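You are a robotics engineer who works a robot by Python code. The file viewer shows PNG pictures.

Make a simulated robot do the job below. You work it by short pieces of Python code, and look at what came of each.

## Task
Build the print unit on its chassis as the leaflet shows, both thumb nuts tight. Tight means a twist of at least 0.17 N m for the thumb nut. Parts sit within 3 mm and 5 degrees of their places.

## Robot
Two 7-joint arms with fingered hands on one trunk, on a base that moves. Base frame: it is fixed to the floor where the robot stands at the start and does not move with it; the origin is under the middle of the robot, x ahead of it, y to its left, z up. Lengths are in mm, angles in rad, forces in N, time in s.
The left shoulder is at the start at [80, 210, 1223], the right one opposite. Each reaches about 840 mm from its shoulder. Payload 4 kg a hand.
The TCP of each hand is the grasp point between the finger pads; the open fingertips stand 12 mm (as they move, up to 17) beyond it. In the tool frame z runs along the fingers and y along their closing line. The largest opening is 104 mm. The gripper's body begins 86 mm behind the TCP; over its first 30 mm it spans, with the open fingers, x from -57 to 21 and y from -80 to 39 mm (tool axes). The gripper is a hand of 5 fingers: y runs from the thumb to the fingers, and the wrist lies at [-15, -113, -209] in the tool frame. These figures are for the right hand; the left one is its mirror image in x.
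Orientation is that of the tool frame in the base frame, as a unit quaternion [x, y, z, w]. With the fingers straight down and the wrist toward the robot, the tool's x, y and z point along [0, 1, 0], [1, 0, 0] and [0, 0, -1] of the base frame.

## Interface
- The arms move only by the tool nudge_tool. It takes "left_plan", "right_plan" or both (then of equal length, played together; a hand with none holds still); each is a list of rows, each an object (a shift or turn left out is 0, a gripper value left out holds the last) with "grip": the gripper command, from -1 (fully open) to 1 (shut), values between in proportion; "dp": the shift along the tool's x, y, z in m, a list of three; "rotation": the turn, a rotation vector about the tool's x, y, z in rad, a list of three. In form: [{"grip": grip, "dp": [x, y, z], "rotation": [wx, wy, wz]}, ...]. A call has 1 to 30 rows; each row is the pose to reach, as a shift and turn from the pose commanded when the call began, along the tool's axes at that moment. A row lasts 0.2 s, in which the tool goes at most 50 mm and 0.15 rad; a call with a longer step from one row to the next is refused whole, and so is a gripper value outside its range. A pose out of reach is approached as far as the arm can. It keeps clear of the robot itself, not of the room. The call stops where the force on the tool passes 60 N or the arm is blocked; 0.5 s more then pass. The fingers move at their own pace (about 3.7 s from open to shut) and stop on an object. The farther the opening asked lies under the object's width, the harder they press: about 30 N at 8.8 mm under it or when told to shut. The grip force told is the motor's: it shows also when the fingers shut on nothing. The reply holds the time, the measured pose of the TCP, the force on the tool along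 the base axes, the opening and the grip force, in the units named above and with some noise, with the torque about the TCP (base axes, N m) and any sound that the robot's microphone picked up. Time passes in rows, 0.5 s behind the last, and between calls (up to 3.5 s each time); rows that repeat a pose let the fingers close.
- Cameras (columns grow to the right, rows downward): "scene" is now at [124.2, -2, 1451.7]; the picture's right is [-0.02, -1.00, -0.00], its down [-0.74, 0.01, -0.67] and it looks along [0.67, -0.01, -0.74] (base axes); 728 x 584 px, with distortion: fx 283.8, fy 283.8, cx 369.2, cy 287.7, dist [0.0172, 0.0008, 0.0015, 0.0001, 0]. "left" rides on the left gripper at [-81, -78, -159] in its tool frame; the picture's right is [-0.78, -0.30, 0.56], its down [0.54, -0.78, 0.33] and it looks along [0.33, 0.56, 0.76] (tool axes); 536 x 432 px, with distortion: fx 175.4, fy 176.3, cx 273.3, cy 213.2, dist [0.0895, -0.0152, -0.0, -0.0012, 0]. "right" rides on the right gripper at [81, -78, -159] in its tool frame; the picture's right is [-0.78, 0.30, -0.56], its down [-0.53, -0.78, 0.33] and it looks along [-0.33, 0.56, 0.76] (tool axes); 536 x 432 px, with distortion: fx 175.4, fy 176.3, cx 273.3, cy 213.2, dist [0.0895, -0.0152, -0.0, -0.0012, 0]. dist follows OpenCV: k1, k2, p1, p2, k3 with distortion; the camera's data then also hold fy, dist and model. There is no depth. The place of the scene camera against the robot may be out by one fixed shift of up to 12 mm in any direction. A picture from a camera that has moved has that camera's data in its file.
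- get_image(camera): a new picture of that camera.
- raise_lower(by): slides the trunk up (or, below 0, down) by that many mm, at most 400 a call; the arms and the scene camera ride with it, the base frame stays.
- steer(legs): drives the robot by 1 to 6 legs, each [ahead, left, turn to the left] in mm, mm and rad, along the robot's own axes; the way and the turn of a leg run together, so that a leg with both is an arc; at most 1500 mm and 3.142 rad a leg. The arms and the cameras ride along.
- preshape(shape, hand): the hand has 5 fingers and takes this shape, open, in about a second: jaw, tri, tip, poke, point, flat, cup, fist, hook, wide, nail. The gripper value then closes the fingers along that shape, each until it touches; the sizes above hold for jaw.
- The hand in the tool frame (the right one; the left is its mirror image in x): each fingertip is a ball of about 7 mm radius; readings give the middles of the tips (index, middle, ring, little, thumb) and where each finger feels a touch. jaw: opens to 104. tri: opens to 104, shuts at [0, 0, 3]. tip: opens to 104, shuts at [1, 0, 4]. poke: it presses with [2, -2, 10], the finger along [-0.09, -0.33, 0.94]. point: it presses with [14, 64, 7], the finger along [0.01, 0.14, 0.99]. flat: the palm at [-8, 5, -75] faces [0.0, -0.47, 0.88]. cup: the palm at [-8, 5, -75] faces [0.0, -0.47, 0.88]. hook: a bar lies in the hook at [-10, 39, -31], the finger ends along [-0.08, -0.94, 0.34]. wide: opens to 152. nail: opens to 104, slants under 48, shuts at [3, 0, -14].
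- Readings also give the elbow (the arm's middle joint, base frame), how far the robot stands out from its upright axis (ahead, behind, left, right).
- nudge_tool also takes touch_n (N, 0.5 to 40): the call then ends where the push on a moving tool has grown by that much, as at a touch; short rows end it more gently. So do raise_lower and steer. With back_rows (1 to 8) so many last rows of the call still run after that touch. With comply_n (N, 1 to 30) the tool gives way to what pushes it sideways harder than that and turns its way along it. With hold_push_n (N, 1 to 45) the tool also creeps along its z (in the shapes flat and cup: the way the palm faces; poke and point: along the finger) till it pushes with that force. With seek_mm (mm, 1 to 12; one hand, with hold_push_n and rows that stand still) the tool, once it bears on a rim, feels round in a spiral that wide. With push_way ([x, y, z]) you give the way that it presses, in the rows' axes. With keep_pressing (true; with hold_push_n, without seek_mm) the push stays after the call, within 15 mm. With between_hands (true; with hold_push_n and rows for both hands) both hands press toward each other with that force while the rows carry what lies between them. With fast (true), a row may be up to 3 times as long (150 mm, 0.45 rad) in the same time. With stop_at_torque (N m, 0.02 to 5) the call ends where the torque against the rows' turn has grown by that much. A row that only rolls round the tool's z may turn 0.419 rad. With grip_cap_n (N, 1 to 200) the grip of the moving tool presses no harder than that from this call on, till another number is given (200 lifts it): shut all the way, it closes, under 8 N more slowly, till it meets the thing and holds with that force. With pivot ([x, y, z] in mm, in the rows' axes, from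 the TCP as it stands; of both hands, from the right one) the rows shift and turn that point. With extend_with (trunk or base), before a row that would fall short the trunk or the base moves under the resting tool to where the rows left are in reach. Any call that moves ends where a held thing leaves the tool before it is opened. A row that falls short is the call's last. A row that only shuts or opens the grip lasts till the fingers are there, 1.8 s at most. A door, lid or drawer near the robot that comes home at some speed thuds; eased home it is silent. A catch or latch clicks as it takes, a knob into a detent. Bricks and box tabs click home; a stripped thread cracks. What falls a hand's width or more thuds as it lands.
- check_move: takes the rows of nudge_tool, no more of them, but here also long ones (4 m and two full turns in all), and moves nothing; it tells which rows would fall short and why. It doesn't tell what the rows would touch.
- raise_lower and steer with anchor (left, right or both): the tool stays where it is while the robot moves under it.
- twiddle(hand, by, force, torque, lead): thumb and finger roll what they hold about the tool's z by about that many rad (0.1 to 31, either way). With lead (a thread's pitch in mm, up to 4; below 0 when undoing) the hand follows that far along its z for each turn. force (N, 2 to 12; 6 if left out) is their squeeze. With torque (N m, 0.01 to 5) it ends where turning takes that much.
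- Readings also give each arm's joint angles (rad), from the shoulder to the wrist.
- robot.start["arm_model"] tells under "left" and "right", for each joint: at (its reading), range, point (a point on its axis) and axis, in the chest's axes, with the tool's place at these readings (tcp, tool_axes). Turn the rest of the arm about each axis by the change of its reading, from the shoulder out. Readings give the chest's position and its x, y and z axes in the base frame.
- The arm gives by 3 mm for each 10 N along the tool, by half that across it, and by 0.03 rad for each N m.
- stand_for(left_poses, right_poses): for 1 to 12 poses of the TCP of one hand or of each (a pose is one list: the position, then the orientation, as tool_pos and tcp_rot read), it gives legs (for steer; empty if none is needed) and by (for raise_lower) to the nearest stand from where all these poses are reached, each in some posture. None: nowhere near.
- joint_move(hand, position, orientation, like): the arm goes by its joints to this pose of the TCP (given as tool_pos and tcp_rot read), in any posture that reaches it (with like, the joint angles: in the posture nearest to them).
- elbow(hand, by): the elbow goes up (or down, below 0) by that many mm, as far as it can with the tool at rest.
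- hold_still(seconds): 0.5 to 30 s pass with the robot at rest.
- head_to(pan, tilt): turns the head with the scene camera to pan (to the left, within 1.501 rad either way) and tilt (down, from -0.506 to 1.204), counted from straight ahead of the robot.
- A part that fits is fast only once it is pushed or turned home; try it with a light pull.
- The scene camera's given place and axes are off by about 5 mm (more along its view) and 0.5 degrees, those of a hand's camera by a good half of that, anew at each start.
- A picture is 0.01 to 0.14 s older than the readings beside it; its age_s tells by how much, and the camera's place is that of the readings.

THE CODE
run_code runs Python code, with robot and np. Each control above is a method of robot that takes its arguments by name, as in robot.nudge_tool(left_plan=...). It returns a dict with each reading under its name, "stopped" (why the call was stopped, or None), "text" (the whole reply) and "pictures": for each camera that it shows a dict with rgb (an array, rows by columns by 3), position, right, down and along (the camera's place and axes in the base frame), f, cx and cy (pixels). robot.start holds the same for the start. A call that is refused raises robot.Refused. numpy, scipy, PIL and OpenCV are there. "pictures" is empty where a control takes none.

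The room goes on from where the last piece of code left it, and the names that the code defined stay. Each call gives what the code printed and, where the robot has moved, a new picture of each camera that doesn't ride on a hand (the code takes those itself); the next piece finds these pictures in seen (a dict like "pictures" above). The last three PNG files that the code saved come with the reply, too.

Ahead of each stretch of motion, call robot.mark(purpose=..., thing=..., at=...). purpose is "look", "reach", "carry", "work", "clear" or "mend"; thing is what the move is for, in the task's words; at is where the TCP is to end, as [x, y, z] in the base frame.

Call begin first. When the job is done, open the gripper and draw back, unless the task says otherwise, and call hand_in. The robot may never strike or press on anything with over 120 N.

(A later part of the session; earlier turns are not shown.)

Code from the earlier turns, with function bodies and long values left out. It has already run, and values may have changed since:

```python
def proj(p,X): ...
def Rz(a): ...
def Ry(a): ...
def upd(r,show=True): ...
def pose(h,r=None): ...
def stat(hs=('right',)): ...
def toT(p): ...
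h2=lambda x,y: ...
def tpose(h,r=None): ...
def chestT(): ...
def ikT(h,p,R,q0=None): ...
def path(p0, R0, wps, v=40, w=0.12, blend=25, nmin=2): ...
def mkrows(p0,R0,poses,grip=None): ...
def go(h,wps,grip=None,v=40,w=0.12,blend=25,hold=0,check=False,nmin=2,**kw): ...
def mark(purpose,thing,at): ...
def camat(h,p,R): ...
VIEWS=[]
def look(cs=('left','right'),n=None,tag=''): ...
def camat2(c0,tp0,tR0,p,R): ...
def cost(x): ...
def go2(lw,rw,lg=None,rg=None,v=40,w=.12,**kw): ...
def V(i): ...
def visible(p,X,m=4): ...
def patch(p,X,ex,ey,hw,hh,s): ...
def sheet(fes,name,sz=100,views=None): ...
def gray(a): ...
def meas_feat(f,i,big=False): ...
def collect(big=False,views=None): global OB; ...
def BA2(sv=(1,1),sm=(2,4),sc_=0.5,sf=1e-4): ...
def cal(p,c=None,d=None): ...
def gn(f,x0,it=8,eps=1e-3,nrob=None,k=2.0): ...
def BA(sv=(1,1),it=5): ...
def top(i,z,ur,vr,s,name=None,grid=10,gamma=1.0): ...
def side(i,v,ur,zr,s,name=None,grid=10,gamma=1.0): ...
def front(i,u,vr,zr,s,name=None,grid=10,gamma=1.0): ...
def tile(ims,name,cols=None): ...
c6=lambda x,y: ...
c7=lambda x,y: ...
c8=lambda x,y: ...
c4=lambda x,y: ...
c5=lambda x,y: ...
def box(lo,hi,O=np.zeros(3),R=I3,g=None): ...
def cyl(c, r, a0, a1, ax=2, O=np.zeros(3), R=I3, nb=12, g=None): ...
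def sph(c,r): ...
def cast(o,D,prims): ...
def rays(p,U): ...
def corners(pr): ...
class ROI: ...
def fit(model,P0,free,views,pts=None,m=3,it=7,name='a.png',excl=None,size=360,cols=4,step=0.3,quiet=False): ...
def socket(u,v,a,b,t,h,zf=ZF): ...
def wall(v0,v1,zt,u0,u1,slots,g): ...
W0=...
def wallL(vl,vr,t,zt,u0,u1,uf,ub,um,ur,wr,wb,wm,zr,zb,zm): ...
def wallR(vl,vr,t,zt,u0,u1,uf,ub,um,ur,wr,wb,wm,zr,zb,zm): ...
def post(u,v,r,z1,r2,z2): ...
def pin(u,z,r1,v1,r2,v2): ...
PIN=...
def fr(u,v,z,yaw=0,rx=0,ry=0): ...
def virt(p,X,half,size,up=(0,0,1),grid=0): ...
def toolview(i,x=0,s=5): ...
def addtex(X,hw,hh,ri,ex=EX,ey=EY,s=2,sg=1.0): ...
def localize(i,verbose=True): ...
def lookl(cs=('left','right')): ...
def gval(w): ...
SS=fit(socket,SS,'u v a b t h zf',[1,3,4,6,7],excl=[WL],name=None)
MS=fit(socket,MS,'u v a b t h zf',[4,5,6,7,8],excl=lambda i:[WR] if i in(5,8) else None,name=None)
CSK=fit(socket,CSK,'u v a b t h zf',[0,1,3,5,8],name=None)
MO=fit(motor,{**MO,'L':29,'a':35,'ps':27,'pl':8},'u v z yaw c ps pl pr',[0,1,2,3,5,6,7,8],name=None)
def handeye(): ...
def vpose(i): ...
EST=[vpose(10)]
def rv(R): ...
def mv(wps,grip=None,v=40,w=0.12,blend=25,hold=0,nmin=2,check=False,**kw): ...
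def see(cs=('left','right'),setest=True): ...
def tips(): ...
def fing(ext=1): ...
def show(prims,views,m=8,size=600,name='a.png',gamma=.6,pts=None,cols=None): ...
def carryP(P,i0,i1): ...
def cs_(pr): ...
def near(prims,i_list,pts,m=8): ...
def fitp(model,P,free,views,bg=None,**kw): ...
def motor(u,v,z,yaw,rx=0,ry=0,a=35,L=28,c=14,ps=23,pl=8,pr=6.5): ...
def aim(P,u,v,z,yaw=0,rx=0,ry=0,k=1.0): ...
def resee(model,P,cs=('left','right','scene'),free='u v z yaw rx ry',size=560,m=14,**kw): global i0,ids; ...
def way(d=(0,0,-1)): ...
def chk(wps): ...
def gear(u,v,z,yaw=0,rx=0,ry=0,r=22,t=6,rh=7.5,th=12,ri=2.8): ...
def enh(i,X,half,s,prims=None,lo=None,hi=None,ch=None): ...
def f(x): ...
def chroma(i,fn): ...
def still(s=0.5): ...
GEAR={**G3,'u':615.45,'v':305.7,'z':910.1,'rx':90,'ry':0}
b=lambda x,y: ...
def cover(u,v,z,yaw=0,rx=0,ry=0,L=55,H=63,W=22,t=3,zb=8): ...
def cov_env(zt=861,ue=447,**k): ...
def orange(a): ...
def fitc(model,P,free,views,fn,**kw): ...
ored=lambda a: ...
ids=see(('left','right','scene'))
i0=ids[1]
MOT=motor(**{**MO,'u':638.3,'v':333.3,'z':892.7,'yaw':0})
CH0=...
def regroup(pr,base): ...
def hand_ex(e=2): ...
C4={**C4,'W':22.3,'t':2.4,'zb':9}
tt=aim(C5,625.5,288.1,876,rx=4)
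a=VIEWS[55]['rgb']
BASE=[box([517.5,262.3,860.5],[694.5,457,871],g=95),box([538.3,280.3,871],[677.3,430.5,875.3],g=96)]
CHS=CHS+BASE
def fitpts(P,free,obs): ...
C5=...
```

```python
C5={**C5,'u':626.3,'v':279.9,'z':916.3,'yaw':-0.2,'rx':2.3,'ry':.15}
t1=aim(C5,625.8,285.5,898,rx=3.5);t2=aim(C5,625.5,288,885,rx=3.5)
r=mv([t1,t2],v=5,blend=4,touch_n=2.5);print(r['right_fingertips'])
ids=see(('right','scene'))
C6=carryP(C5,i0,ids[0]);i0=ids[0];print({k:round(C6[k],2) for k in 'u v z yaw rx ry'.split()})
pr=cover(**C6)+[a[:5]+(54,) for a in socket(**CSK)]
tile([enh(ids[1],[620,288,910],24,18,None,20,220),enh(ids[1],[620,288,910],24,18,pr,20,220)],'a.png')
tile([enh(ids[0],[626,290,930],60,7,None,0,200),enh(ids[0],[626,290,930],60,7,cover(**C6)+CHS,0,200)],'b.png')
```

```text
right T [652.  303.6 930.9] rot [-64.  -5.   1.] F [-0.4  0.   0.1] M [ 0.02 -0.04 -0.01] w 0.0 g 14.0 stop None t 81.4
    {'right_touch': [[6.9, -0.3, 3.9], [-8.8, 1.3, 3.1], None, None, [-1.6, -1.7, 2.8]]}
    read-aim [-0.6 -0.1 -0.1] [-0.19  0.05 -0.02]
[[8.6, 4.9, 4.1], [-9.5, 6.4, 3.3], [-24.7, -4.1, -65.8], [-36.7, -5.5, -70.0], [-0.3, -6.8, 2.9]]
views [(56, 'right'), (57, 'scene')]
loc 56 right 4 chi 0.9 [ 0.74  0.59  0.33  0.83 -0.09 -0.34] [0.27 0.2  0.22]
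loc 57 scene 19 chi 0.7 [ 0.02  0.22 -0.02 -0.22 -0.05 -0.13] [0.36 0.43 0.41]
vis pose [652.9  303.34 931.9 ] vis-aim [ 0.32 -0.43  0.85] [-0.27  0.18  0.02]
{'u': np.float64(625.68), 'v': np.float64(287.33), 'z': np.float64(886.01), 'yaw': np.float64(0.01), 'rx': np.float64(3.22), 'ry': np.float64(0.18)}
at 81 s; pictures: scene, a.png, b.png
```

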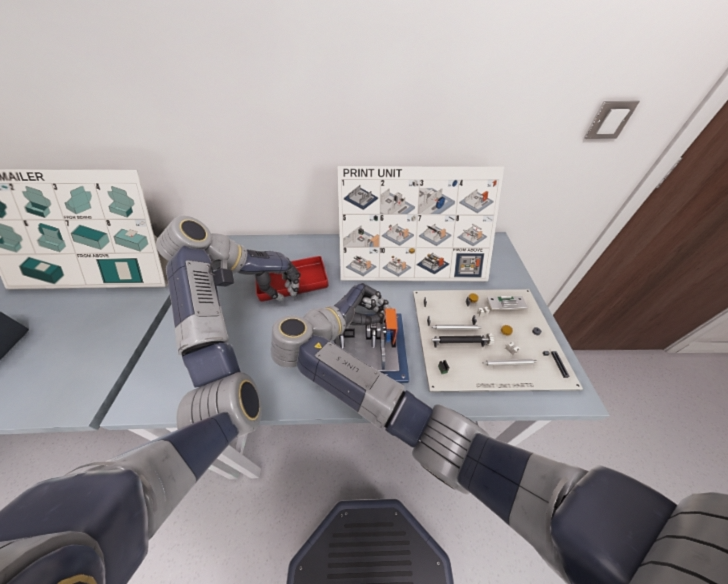

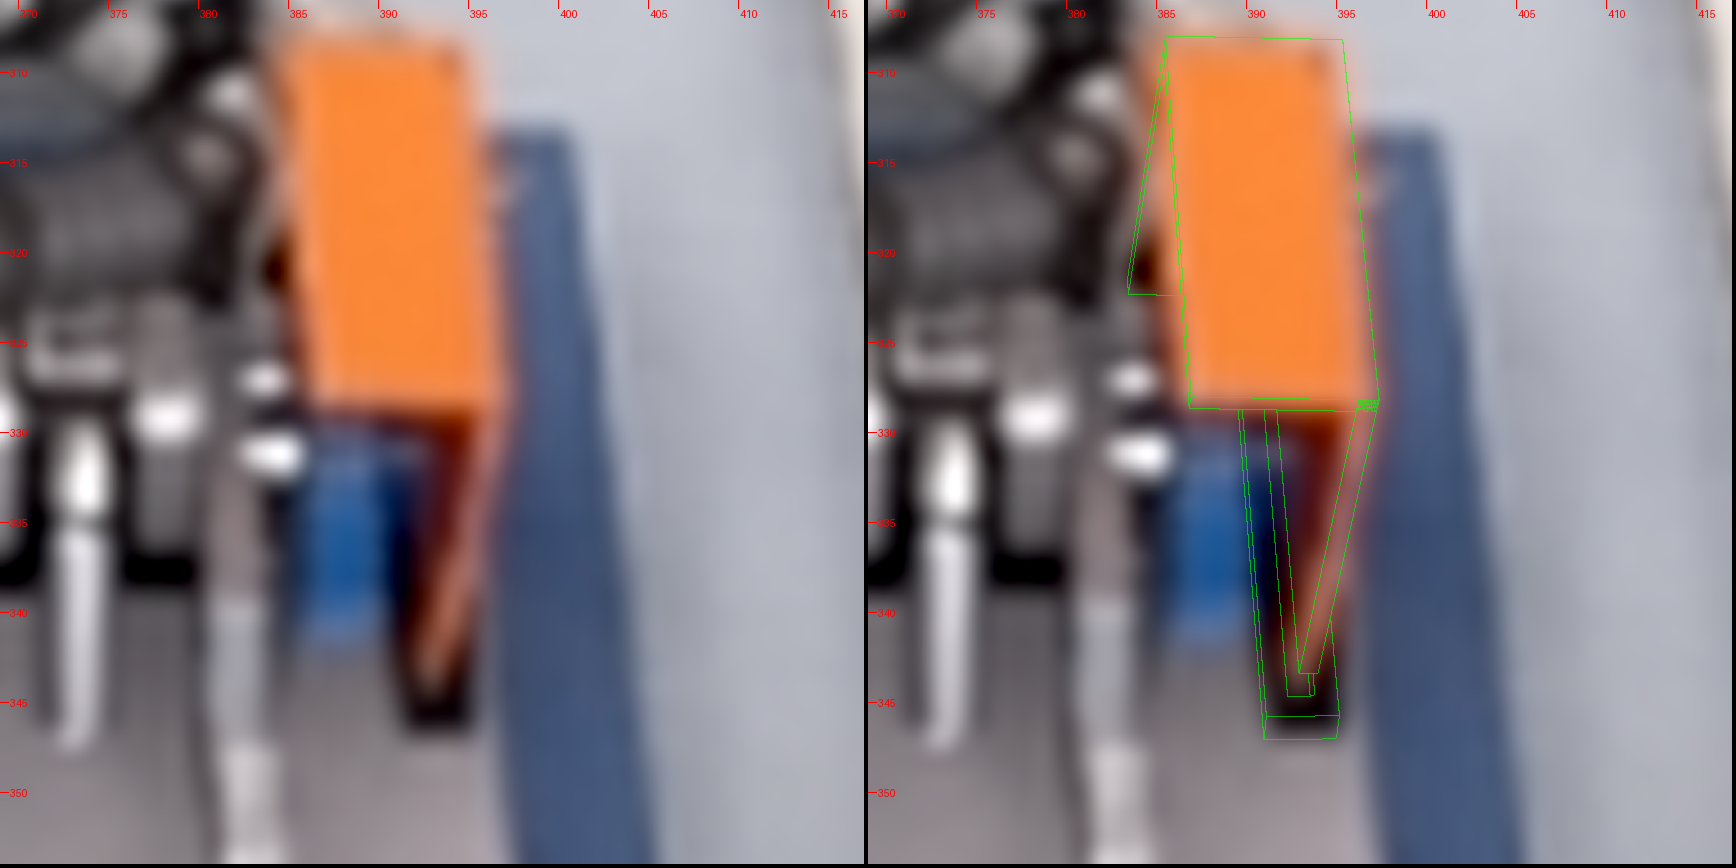

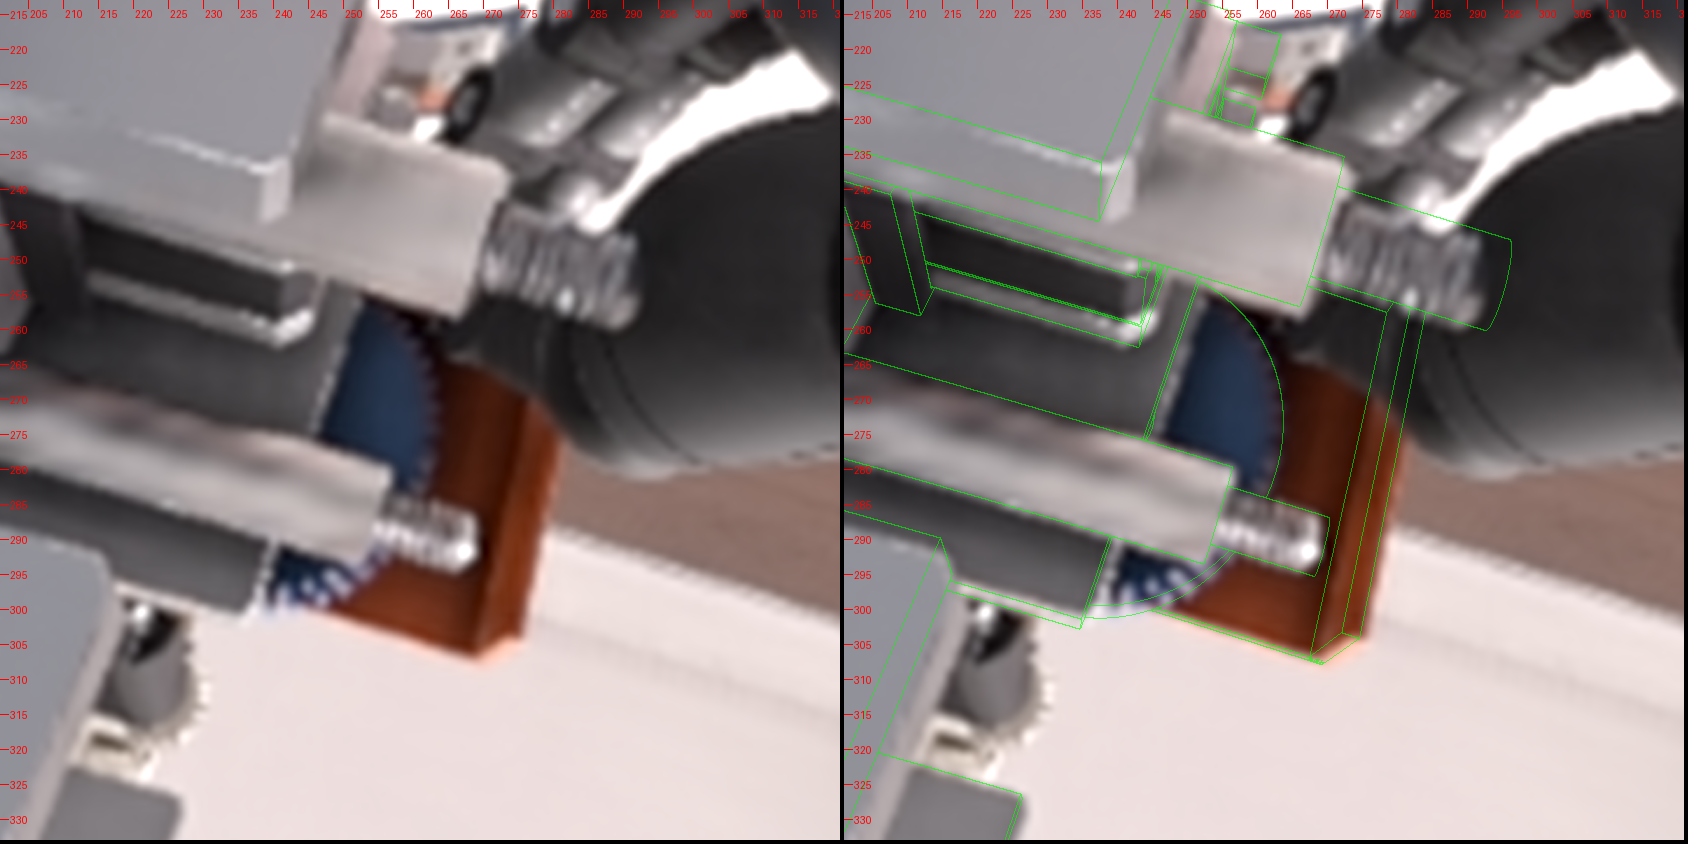

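```python
C6={**C6,'v':287.85,'u':625.55,'z':885.6}
t=aim(C6,625.5,288,876.5,rx=3.0)
mark('work','orange cover',t[0])
r=mv([t],v=1.1,touch_n=2.5);print(r['right_fingertips'])
def cview():
    global ids,C6,i0
    ids=see(('right','scene'))
    C6=carryP(C6,i0,ids[0]);i0=ids[0];print({k:round(C6[k],2) for k in 'u v z yaw rx ry'.split()})
    pr=cover(**C6)+[a[:5]+(54,) for a in socket(**CSK)]
    tile([enh(ids[1],[620,288,910],24,13,None,20,220),enh(ids[1],[620,288,910],24,13,pr,20,220),enh(ids[0],[616,290,925],39,8,cover(**C6)+CHS,0,200)],'a.png')
cview()
```

```text
right T [651.8 303.1 927.2] rot [-64.1  -5.2   0.8] F [-0.9 -1.6  0.9] M [ 0.01 -0.01  0.03] w 0.0 g 14.5 stop stopped in row 7 (right hand): the force on the tool changed by as much as was asked; the commanded pose now lies on the row's line, as far along as the tool got t 83.3
    {'right_touch': [[8.4, 2.1, 3.4], [-9.0, 1.2, 3.2], None, None, [-0.9, -2.5, 2.6]], 'stopped in row 7 (right hand)': "the force on the tool changed by as much as was asked; the commanded pose now lies on the row's line, as far along as the tool got"}
    read-aim [-0.9 -0.6  4.4] [ 0.18 -0.26 -0.03]
[[6.8, 5.2, 3.9], [-9.5, 6.4, 3.3], [-24.7, -4.1, -65.8], [-36.7, -5.5, -70.0], [-0.3, -6.8, 2.9]]
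views [(58, 'right'), (59, 'scene')]
loc 58 right 5 chi 0.9 [-0.09  0.38  0.11  1.27 -0.4  -1.48] [0.31 0.13 0.21]
loc 59 scene 19 chi 0.6 [ 0.12  0.26 -0.05 -0.19 -0.05 -0.13] [0.36 0.43 0.4 ]
vis pose [651.37 303.91 927.39] vis-aim [-0.41  0.8   0.19] [ 0.02  0.02 -0.06]
{'u': np.float64(624.33), 'v': np.float64(288.46), 'z': np.float64(880.9), 'yaw': np.float64(-0.08), 'rx': np.float64(3.2), 'ry': np.float64(-0.24)}
at 83 s; pictures: scene, a.png
```

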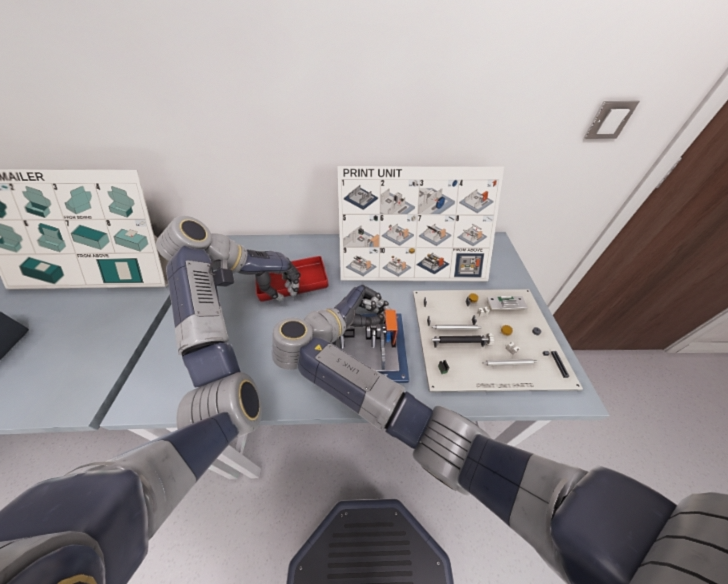

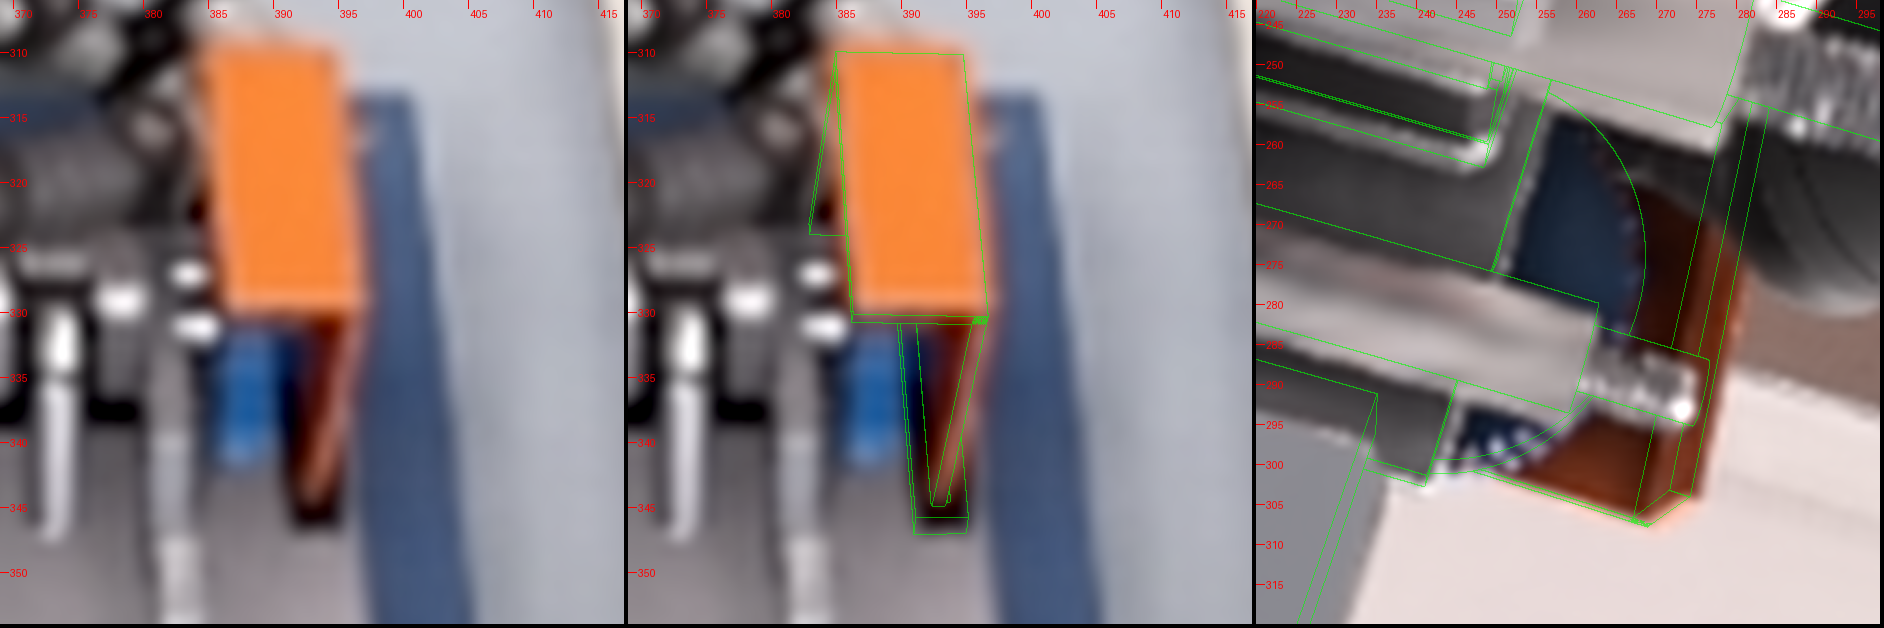

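```python
def shift(prims,d): return [a[:3]+(a[3]+np.array(d),)+a[4:] if a[0]!='s' else (a[0],a[1]+np.array(d))+a[2:] for a in prims]
WALLS=regroup(wallL(**W0)+wallR(**W0),100)
PL=fitp(post,dict(u=600.6,v=405.4,r=5,z1=926.3,r2=2.8,z2=936.5),'u v r z1 r2 z2',[4,6,16,19,54,39],bg=WALLS,name=None,m=2,size=300);ims=fit.ims
PR=fitp(post,dict(u=600.6,v=333.3,r=5,z1=926.3,r2=2.8,z2=936.5),'u v r z1 r2 z2',[4,6,16,19,54,39],bg=WALLS,name=None,m=2,size=300);ims+=fit.ims
tile(ims,'b.png',6)
for i in (56,58):
    fitp(post,PL,'u z1',[i],bg=WALLS,name=None,m=3,pts=cs_([cyl([600.6,405.4],5,916,927)]));fitp(post,PR,'u z1',[i],bg=WALLS+gear(**GEAR),name=None,m=3,pts=cs_([cyl([600.6,333.3],5,900,927)]))
C7=fitp(cover,{**C6,'z':882.3},'u v z yaw rx ry',[58,59],excl=hand_ex(),m=3,it=10,size=700)
```

```text
rms 21.0 u=600.22(0.05) v=404.95(0.08) r=5.03(0.05) z1=926.61(0.09) r2=3.45(0.05) z2=937.74(0.10)
rms 17.7 u=600.56(0.04) v=333.27(0.06) r=4.97(0.05) z1=926.18(0.08) r2=2.75(0.07) z2=936.57(0.08)
rms 21.6 u=600.21(0.07) z1=926.59(0.10)
rms 17.2 u=600.56(0.09) z1=926.18(0.10)
rms 15.2 u=600.76(0.04) z1=926.58(0.09)
rms 13.9 u=599.64(0.08) z1=925.35(0.06)
rms 17.9 u=623.85(0.25) v=288.06(0.38) z=882.63(0.29) yaw=-0.30(0.37) rx=3.95(0.44) ry=0.22(0.28)
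at 83 s; pictures: a.png
```

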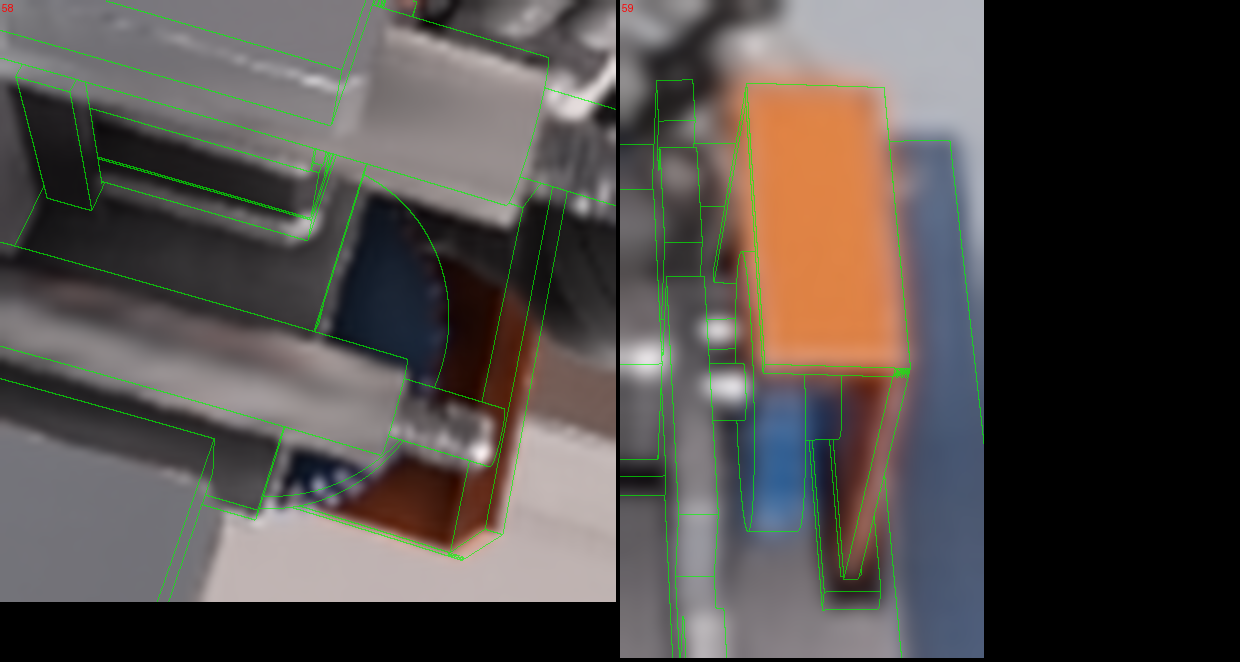

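```python
def wig(offs,push,d=(0,0,-1),yaws=None,piv=None,**kw):
    p0,R0=EST[0];z0=tpose('right')[0]
    ps=[]
    for k,o in enumerate(offs):
        D=Rz(yaws[k]) if yaws is not None else np.eye(3);c=p0 if piv is None else np.array(piv,float)
        ps.append((c+D@(p0-c)+np.array(list(o)+[0]*(3-len(o))),D@R0))
    r=upd(robot.nudge_tool(right_plan=mkrows(p0,R0,ps),hold_push_n=push,push_way=way(d),**kw),False);r.pop("right joints allow a turn about the tool's z of",None);stat()
    EST[0]=tpose('right');print('    moved',(EST[0][0]-z0).round(1));return r
r=wig([(.5,0),(1,0),(1.1,-.6),(.9,-1.2),(.3,-1.2),(.2,-.4),(.2,.5),(.4,1.2),(1,1.2),(1.1,.5),(.6,0),(.6,0)],2)
cview()
```

```text
right T [653.1 304.5 925.9] rot [-64.1  -5.2   0.8] F [ 0.2 -1.7  0.7] M [ 0.03 -0.02  0.  ] w 0.0 g 13.7 stop None t 85.9
    {'right_touch': [[8.6, 1.8, 2.2], [-8.6, 1.4, 3.1], None, None, [-1.4, -2.2, 2.9]]}
    moved [ 1.3  1.4 -1.3]
views [(60, 'right'), (61, 'scene')]
loc 60 right 4 chi 0.9 [ 0.44  0.96 -0.03  0.64  0.15 -1.1 ] [0.33 0.14 0.22]
loc 61 scene 19 chi 0.6 [ 0.08  0.34 -0.06 -0.2  -0.02 -0.21] [0.36 0.44 0.4 ]
vis pose [652.76 304.1  926.82] vis-aim [-0.29 -0.43  0.92] [ 0.02 -0.09 -0.09]
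{'u': np.float64(625.8), 'v': np.float64(288.67), 'z': np.float64(880.28), 'yaw': np.float64(-0.11), 'rx': np.float64(3.2), 'ry': np.float64(-0.35)}
at 86 s; pictures: scene, a.png
```

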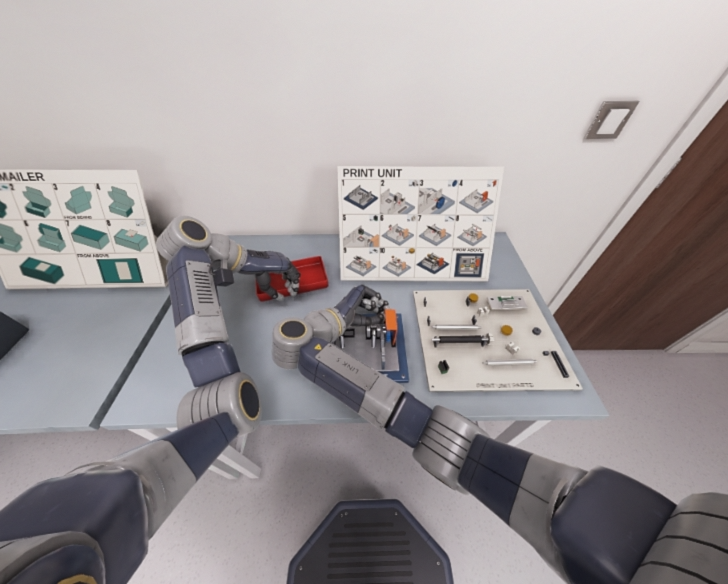

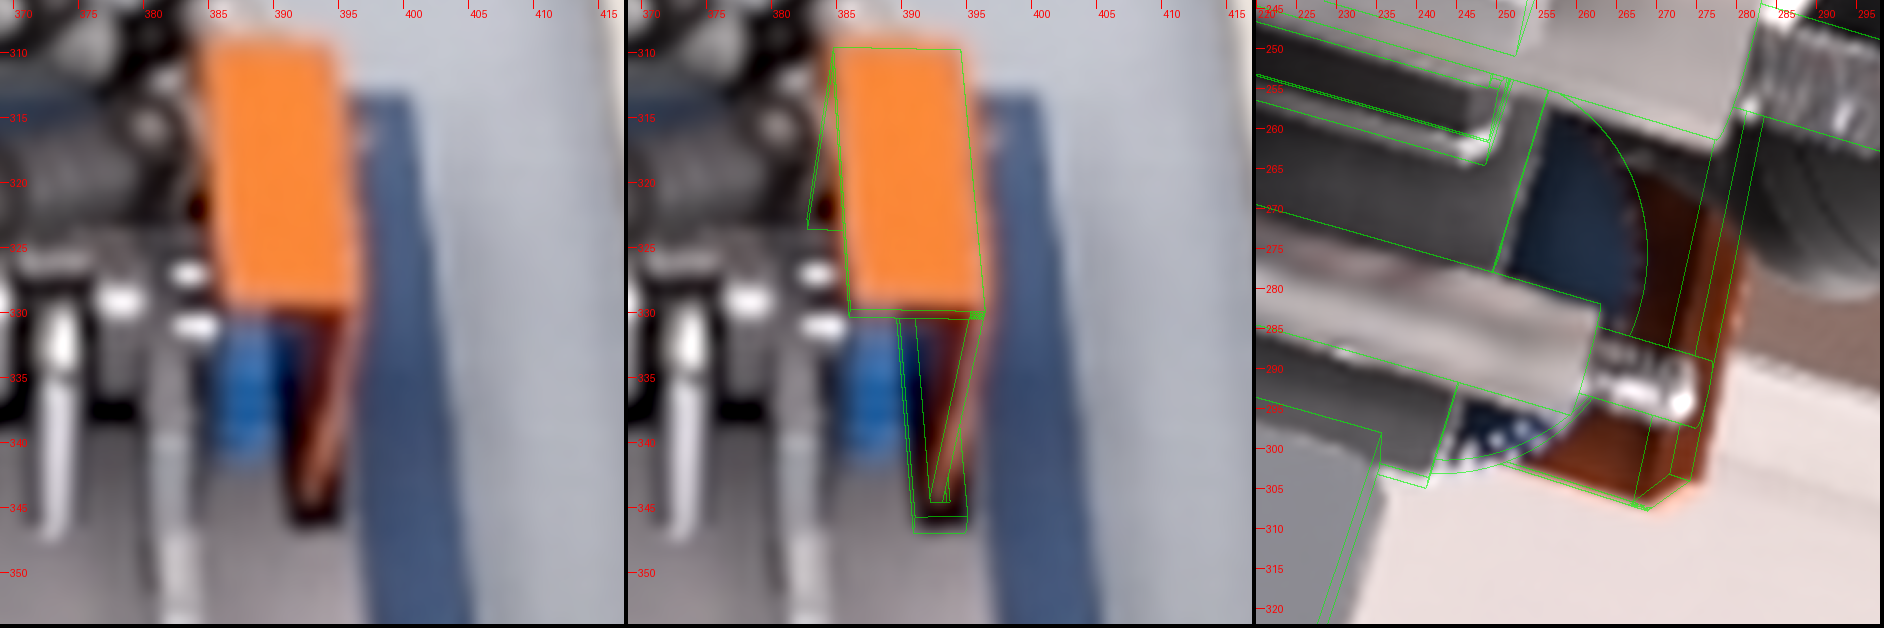

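```python
C6={**C6,'u':625.7,'v':288.3,'z':881.2}
t1=aim(C6,625.5,288,881.2,rx=6);t=aim(C6,625.5,288,877,rx=7.5)
r=mv([t1,t],v=.9,w=.02,blend=.5,touch_n=3);print(r['right_fingertips'])
cview()
```

```text
right T [653.7 300.8 924.9] rot [-59.6  -5.2   1.4] F [ 0.9 -0.8  1.7] M [ 0.03 -0.05  0.  ] w 0.0 g 13.9 stop stopped in row 9 (right hand): the force on the tool changed by as much as was asked; the commanded pose now lies on the row's line, as far along as the tool got t 88.7
    {'right_touch': [[7.4, 2.0, 2.2], [-8.2, 1.1, 3.7], None, None, [-0.8, -2.3, 3.3]], 'stopped in row 9 (right hand)': "the force on the tool changed by as much as was asked; the commanded pose now lies on the row's line, as far along as the tool got"}
    read-aim [0.9 0.4 1.4] [0.1  0.12 0.56]
[[6.8, 5.2, 3.9], [-9.5, 6.4, 3.3], [-24.7, -4.1, -65.8], [-36.7, -5.5, -70.0], [-0.3, -6.8, 2.9]]
views [(62, 'right'), (63, 'scene')]
loc 62 right 7 chi 1.2 [ 0.65 -0.08  0.07  0.51 -0.48 -0.62] [0.22 0.11 0.18]
loc 63 scene 18 chi 0.6 [ 0.15  0.31 -0.12 -0.21 -0.   -0.12] [0.36 0.44 0.41]
vis pose [652.99 300.01 924.95] vis-aim [-0.7  -0.78  0.05] [-0.06 -0.04 -0.23]
{'u': np.float64(625.69), 'v': np.float64(287.48), 'z': np.float64(878.46), 'yaw': np.float64(0.32), 'rx': np.float64(7.54), 'ry': np.float64(0.13)}
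at 89 s; pictures: scene, a.png
```

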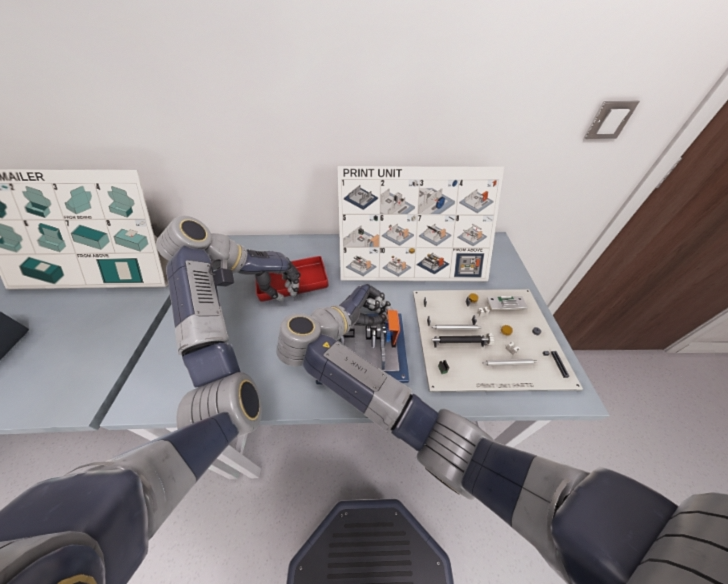

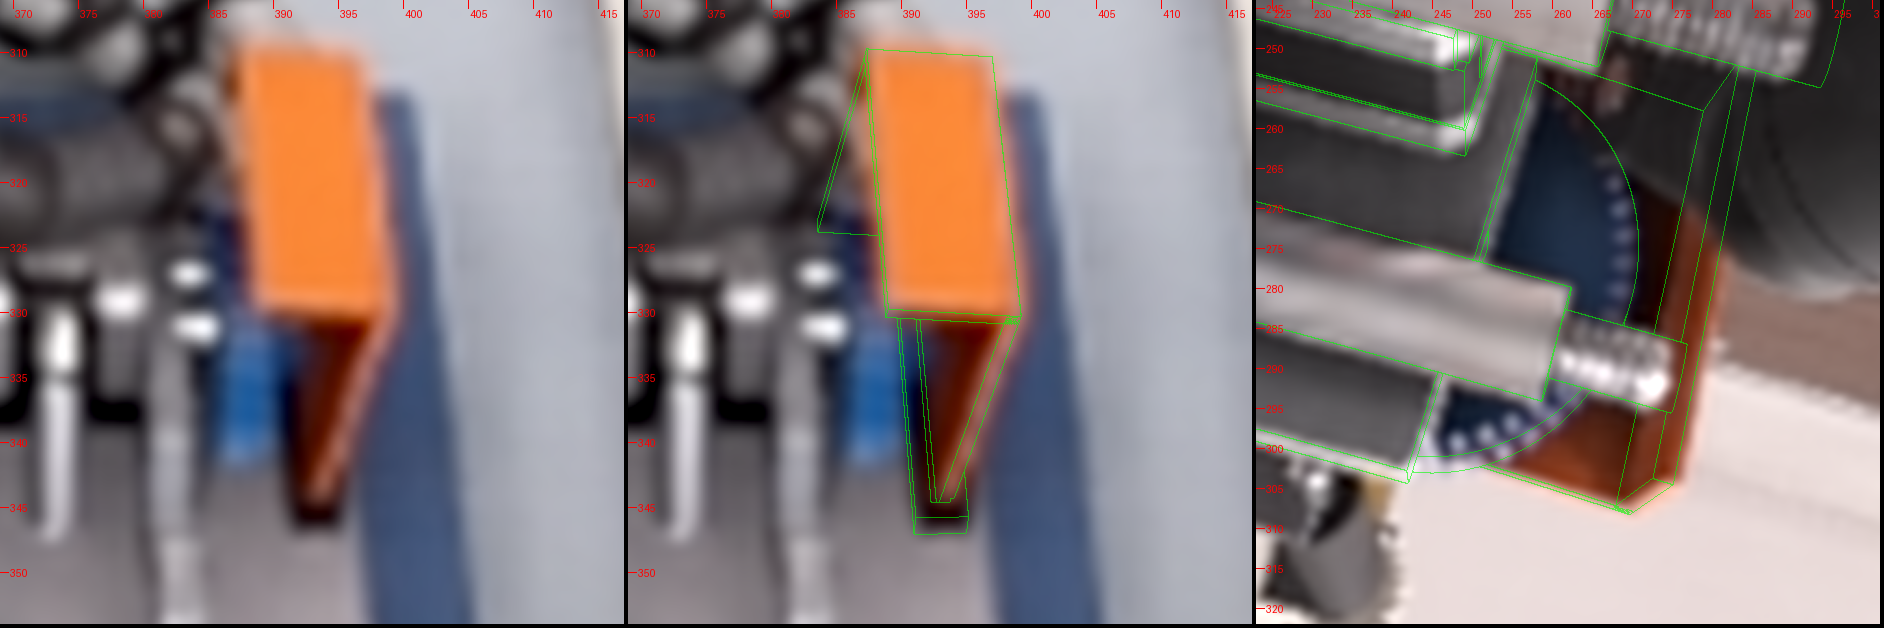

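```python
p,R=EST[0]
mark('clear','orange cover',p+[0,22,12])
r=mv([(p+[0.3,0.5,1.0],R)],grip=gval(7),hold=2);print(r['right_fingertips'])
r=mv([(p+[0.3,24,13.5],R)],v=2.5,touch_n=4)
ids=see(('right','scene'))
COV={**C6,'u':625.5,'v':288,'z':875.5,'yaw':0,'rx':0,'ry':0};pr=cover(**COV)+[a[:5]+(54,) for a in socket(**CSK)]
tile([enh(ids[1],[620,288,910],24,13,None,20,220),enh(ids[1],[620,288,910],24,13,pr,20,220),enh(ids[0],[626,290,925],39,8,cover(**COV)+CHS,0,200)],'a.png')
```

```text
right T [654.2 300.4 924.6] rot [-59.8  -5.    1.3] F [ 2.  -0.6  1.2] M [-0.03  0.07 -0.01] w 7.3 g 0.0 stop None t 90.2
    {'left_mean force': [-0.07, 0.04, 0.29], 'right_mean force': [1.56, -0.71, 1.97], 'right_touch': [[14.5, 16.0, -3.4], None, None, None, [2.3, -19.6, -4.2]]}
    read-aim [ 0.9 -0.1 -1.3] [-0.11  0.23  0.1 ]
[[6.7, 11.0, 3.7], [-9.0, 10.2, 4.8], [-24.7, -4.1, -65.8], [-36.7, -5.5, -70.0], [-1.9, -10.2, 1.6]]
right T [653.4 303.4 927.7] rot [-59.8  -5.    1.4] F [ 1.7 -1.7  1.3] M [-0.    0.01  0.04] w 6.1 g 0.1 stop stopped in row 5 (right hand): the force on the tool changed by as much as was asked; the commanded pose now lies on the row's line, as far along as the tool got t 91.7
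    {'right_touch': [None, None, None, None, [2.0, -20.3, 3.7]], 'stopped in row 5 (right hand)': "the force on the tool changed by as much as was asked; the commanded pose now lies on the row's line, as far along as the tool got"}
    read-aim [  0.1 -20.6 -10.7] [-0.14  0.2   0.21]
views [(64, 'right'), (65, 'scene')]
loc 64 right 6 chi 0.7 [-0.41  0.95 -0.41 -0.13  0.12 -0.51] [0.27 0.13 0.23]
loc 65 scene 19 chi 0.8 [ 0.05  0.25  0.02 -0.17 -0.09 -0.02] [0.36 0.43 0.4 ]
vis pose [652.75 303.59 927.73] vis-aim [-0.6   0.22  0.03] [ 0.07  0.02 -0.13]
at 92 s; pictures: scene, a.png
```

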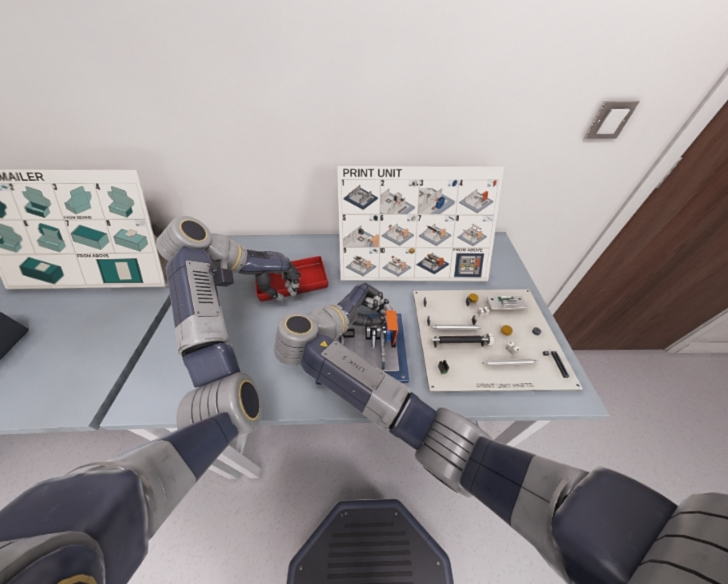

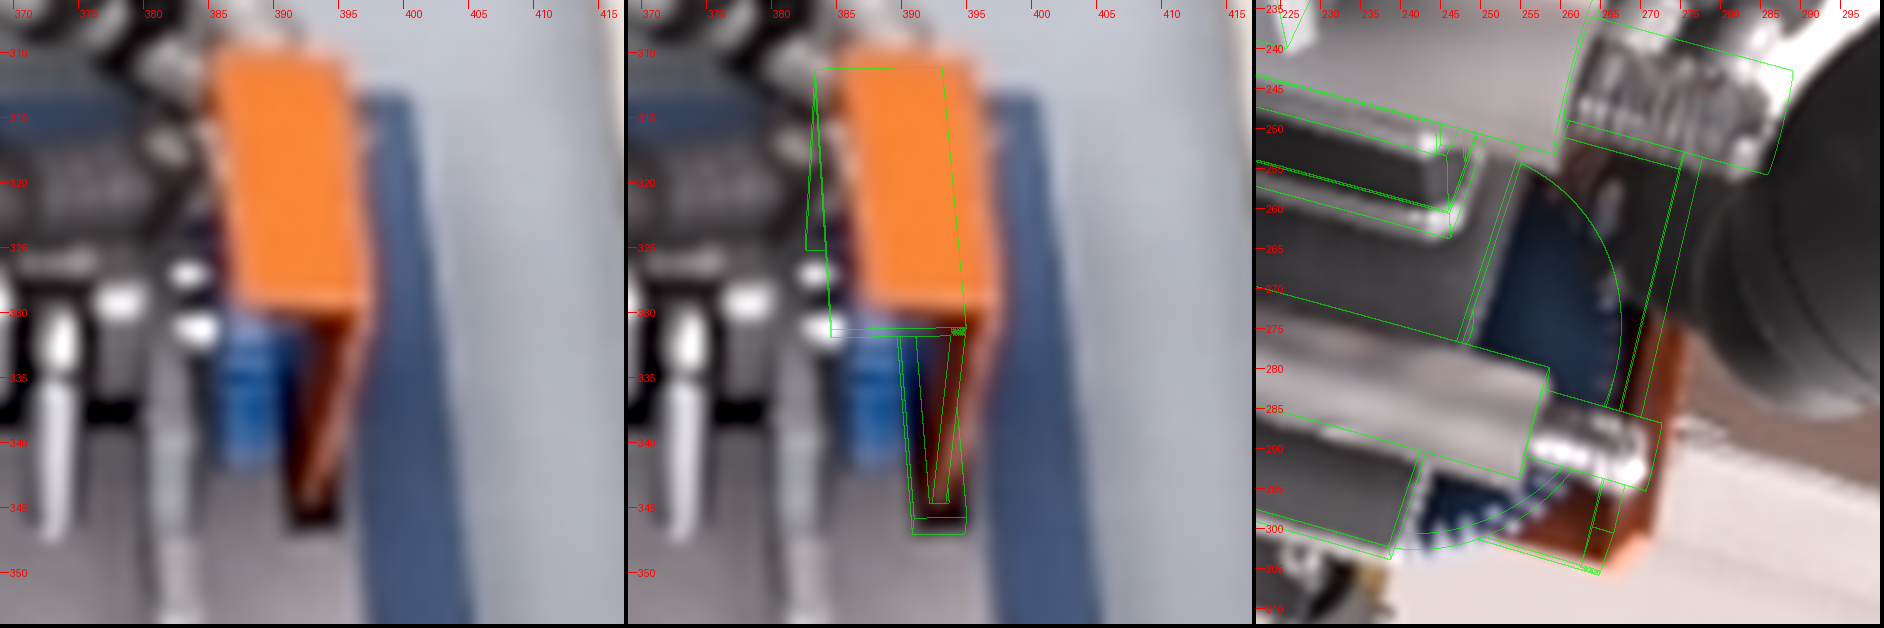

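```python
p,R=EST[0]
r=mv([(p+[1.2,1.5,1.2],R),(p+[1.4,9,2.8],R),(p+[1.4,22,8],R)],v=2.2,blend=1,touch_n=6)
ids=see(('right','scene'))
tile([enh(ids[1],[620,288,910],24,13,None,20,220),enh(ids[1],[620,288,910],24,13,pr,20,220),enh(ids[0],[626,290,925],39,8,cover(**COV)+CHS,0,200)],'a.png')
```

```text
right T [652.9 302.8 926.7] rot [-59.9  -5.    1.5] F [-0.8 -3.6 -0.4] M [-0.01  0.04  0.11] w 6.7 g 0.0 stop stopped in row 5 (right hand): the force on the tool changed by as much as was asked; the commanded pose now lies on the row's line, as far along as the tool got t 93.3
    {'right_touch': [None, None, None, None, [3.0, -19.9, 5.1]], 'stopped in row 5 (right hand)': "the force on the tool changed by as much as was asked; the commanded pose now lies on the row's line, as far along as the tool got"}
    read-aim [ -1.2 -22.8  -9. ] [-0.12  0.02  0.2 ]
views [(66, 'right'), (67, 'scene')]
loc 66 right 6 chi 0.8 [-0.61  0.31 -1.11 -0.13  0.47 -0.39] [0.27 0.13 0.23]
loc 67 scene 19 chi 0.7 [ 0.02  0.44  0.07 -0.26 -0.05  0.06] [0.36 0.43 0.4 ]
vis pose [654.07 303.23 927.58] vis-aim [1.12 0.43 0.88] [ 0.04 -0.02 -0.19]
at 93 s; pictures: scene, a.png
```

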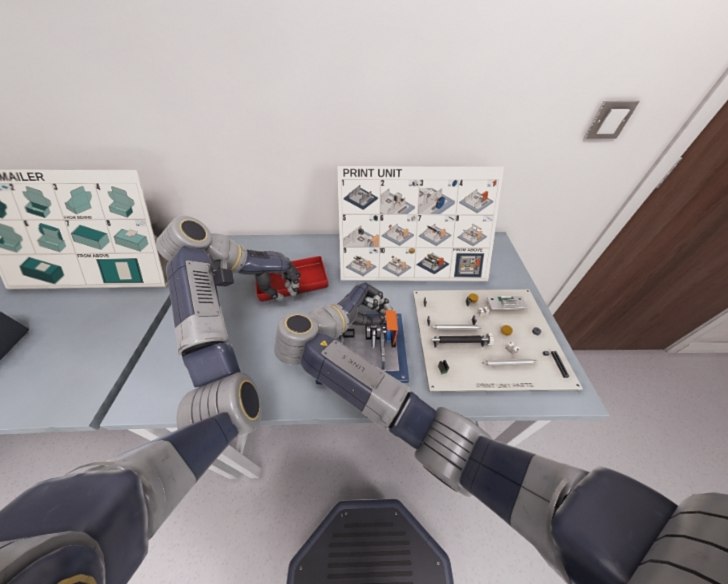

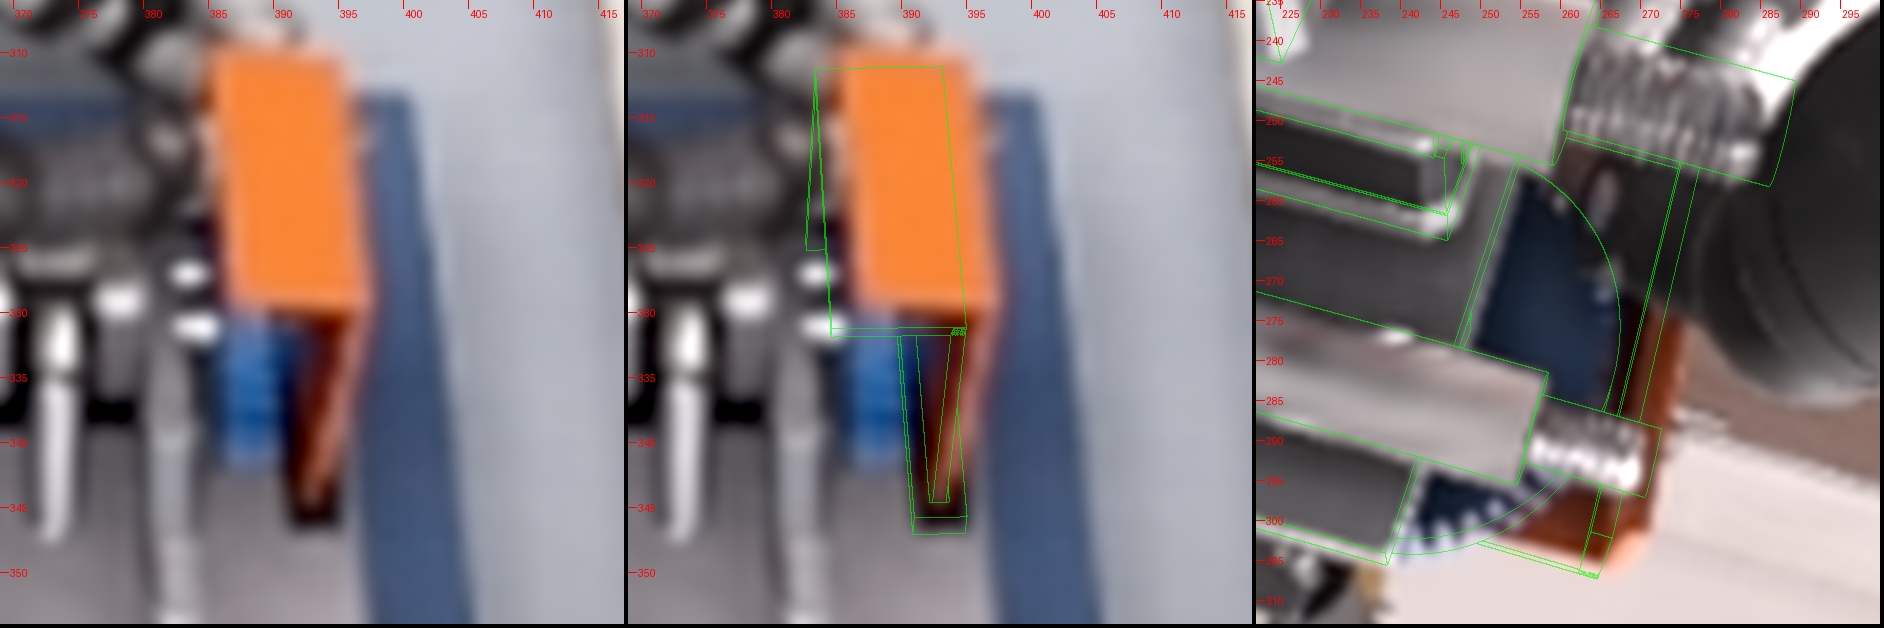

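```python
mark('mend','orange cover',EST[0][0]+[0,22,8])
p,R=EST[0]
r=mv([(p+[-0.3,-0.5,0],R)],grip=1,hold=3,grip_cap_n=12);print(r['right_fingertips'])
r=mv([(p+[-0.3,2.0,0.3],R)],v=.8,touch_n=4);print(r['right_fingertips'])
ids=see(('right','scene'))
tile([enh(ids[1],[620,288,910],24,13,None,20,220),enh(ids[1],[620,288,910],24,13,pr,20,220),enh(ids[0],[626,290,925],39,8,cover(**COV)+CHS,0,200)],'a.png')
```

```text
right T [653.8 304.4 928.9] rot [-59.7  -5.2   1.3] F [ 1.  -1.7  2.6] M [-0.01 -0.02 -0.05] w 0.0 g 12.3 stop None t 95.0
    {'left_mean force': [0.29, 0.01, -0.21], 'right_mean force': [0.54, -2.34, 2.99], 'right_touch': [[10.8, 1.7, 2.8], [-8.9, 0.6, 3.3], None, None, [0.6, -2.5, 2.7]]}
    read-aim [0.  1.6 1.3] [ 0.17 -0.22  0.06]
[[8.7, 4.3, 5.2], [-8.5, 5.8, 3.4], [-24.9, -6.2, -65.3], [-36.6, -7.1, -69.9], [-0.3, -7.7, 2.6]]
right T [654.2 305.3 929. ] rot [-59.7  -5.    1.3] F [-0.7 -2.9  3.5] M [-0.04 -0.01 -0.04] w 0.0 g 11.6 stop None t 96.3
    {'right_touch': [[10.7, 2.0, 3.0], [-8.5, 0.6, 3.2], None, None, [0.6, -2.4, 2.9]]}
    read-aim [0.5 0.1 1.1] [ 0.16 -0.08 -0.02]
[[8.9, 3.7, 3.4], [-9.3, 5.6, 3.8], [-24.6, -3.0, -66.6], [-36.3, -5.7, -70.7], [-0.3, -7.7, 2.6]]
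views [(68, 'right'), (69, 'scene')]
loc 68 right 4 chi 0.9 [ 1.01 -0.08  0.11  0.56 -1.06 -0.23] [0.2  0.2  0.18]
loc 69 scene 19 chi 0.6 [ 0.2   0.15 -0.08 -0.12  0.06  0.12] [0.36 0.43 0.4 ]
vis pose [654.53 305.28 928.99] vis-aim [0.76 0.06 1.11] [-0.01 -0.23 -0.08]
at 96 s; pictures: scene, a.png
```

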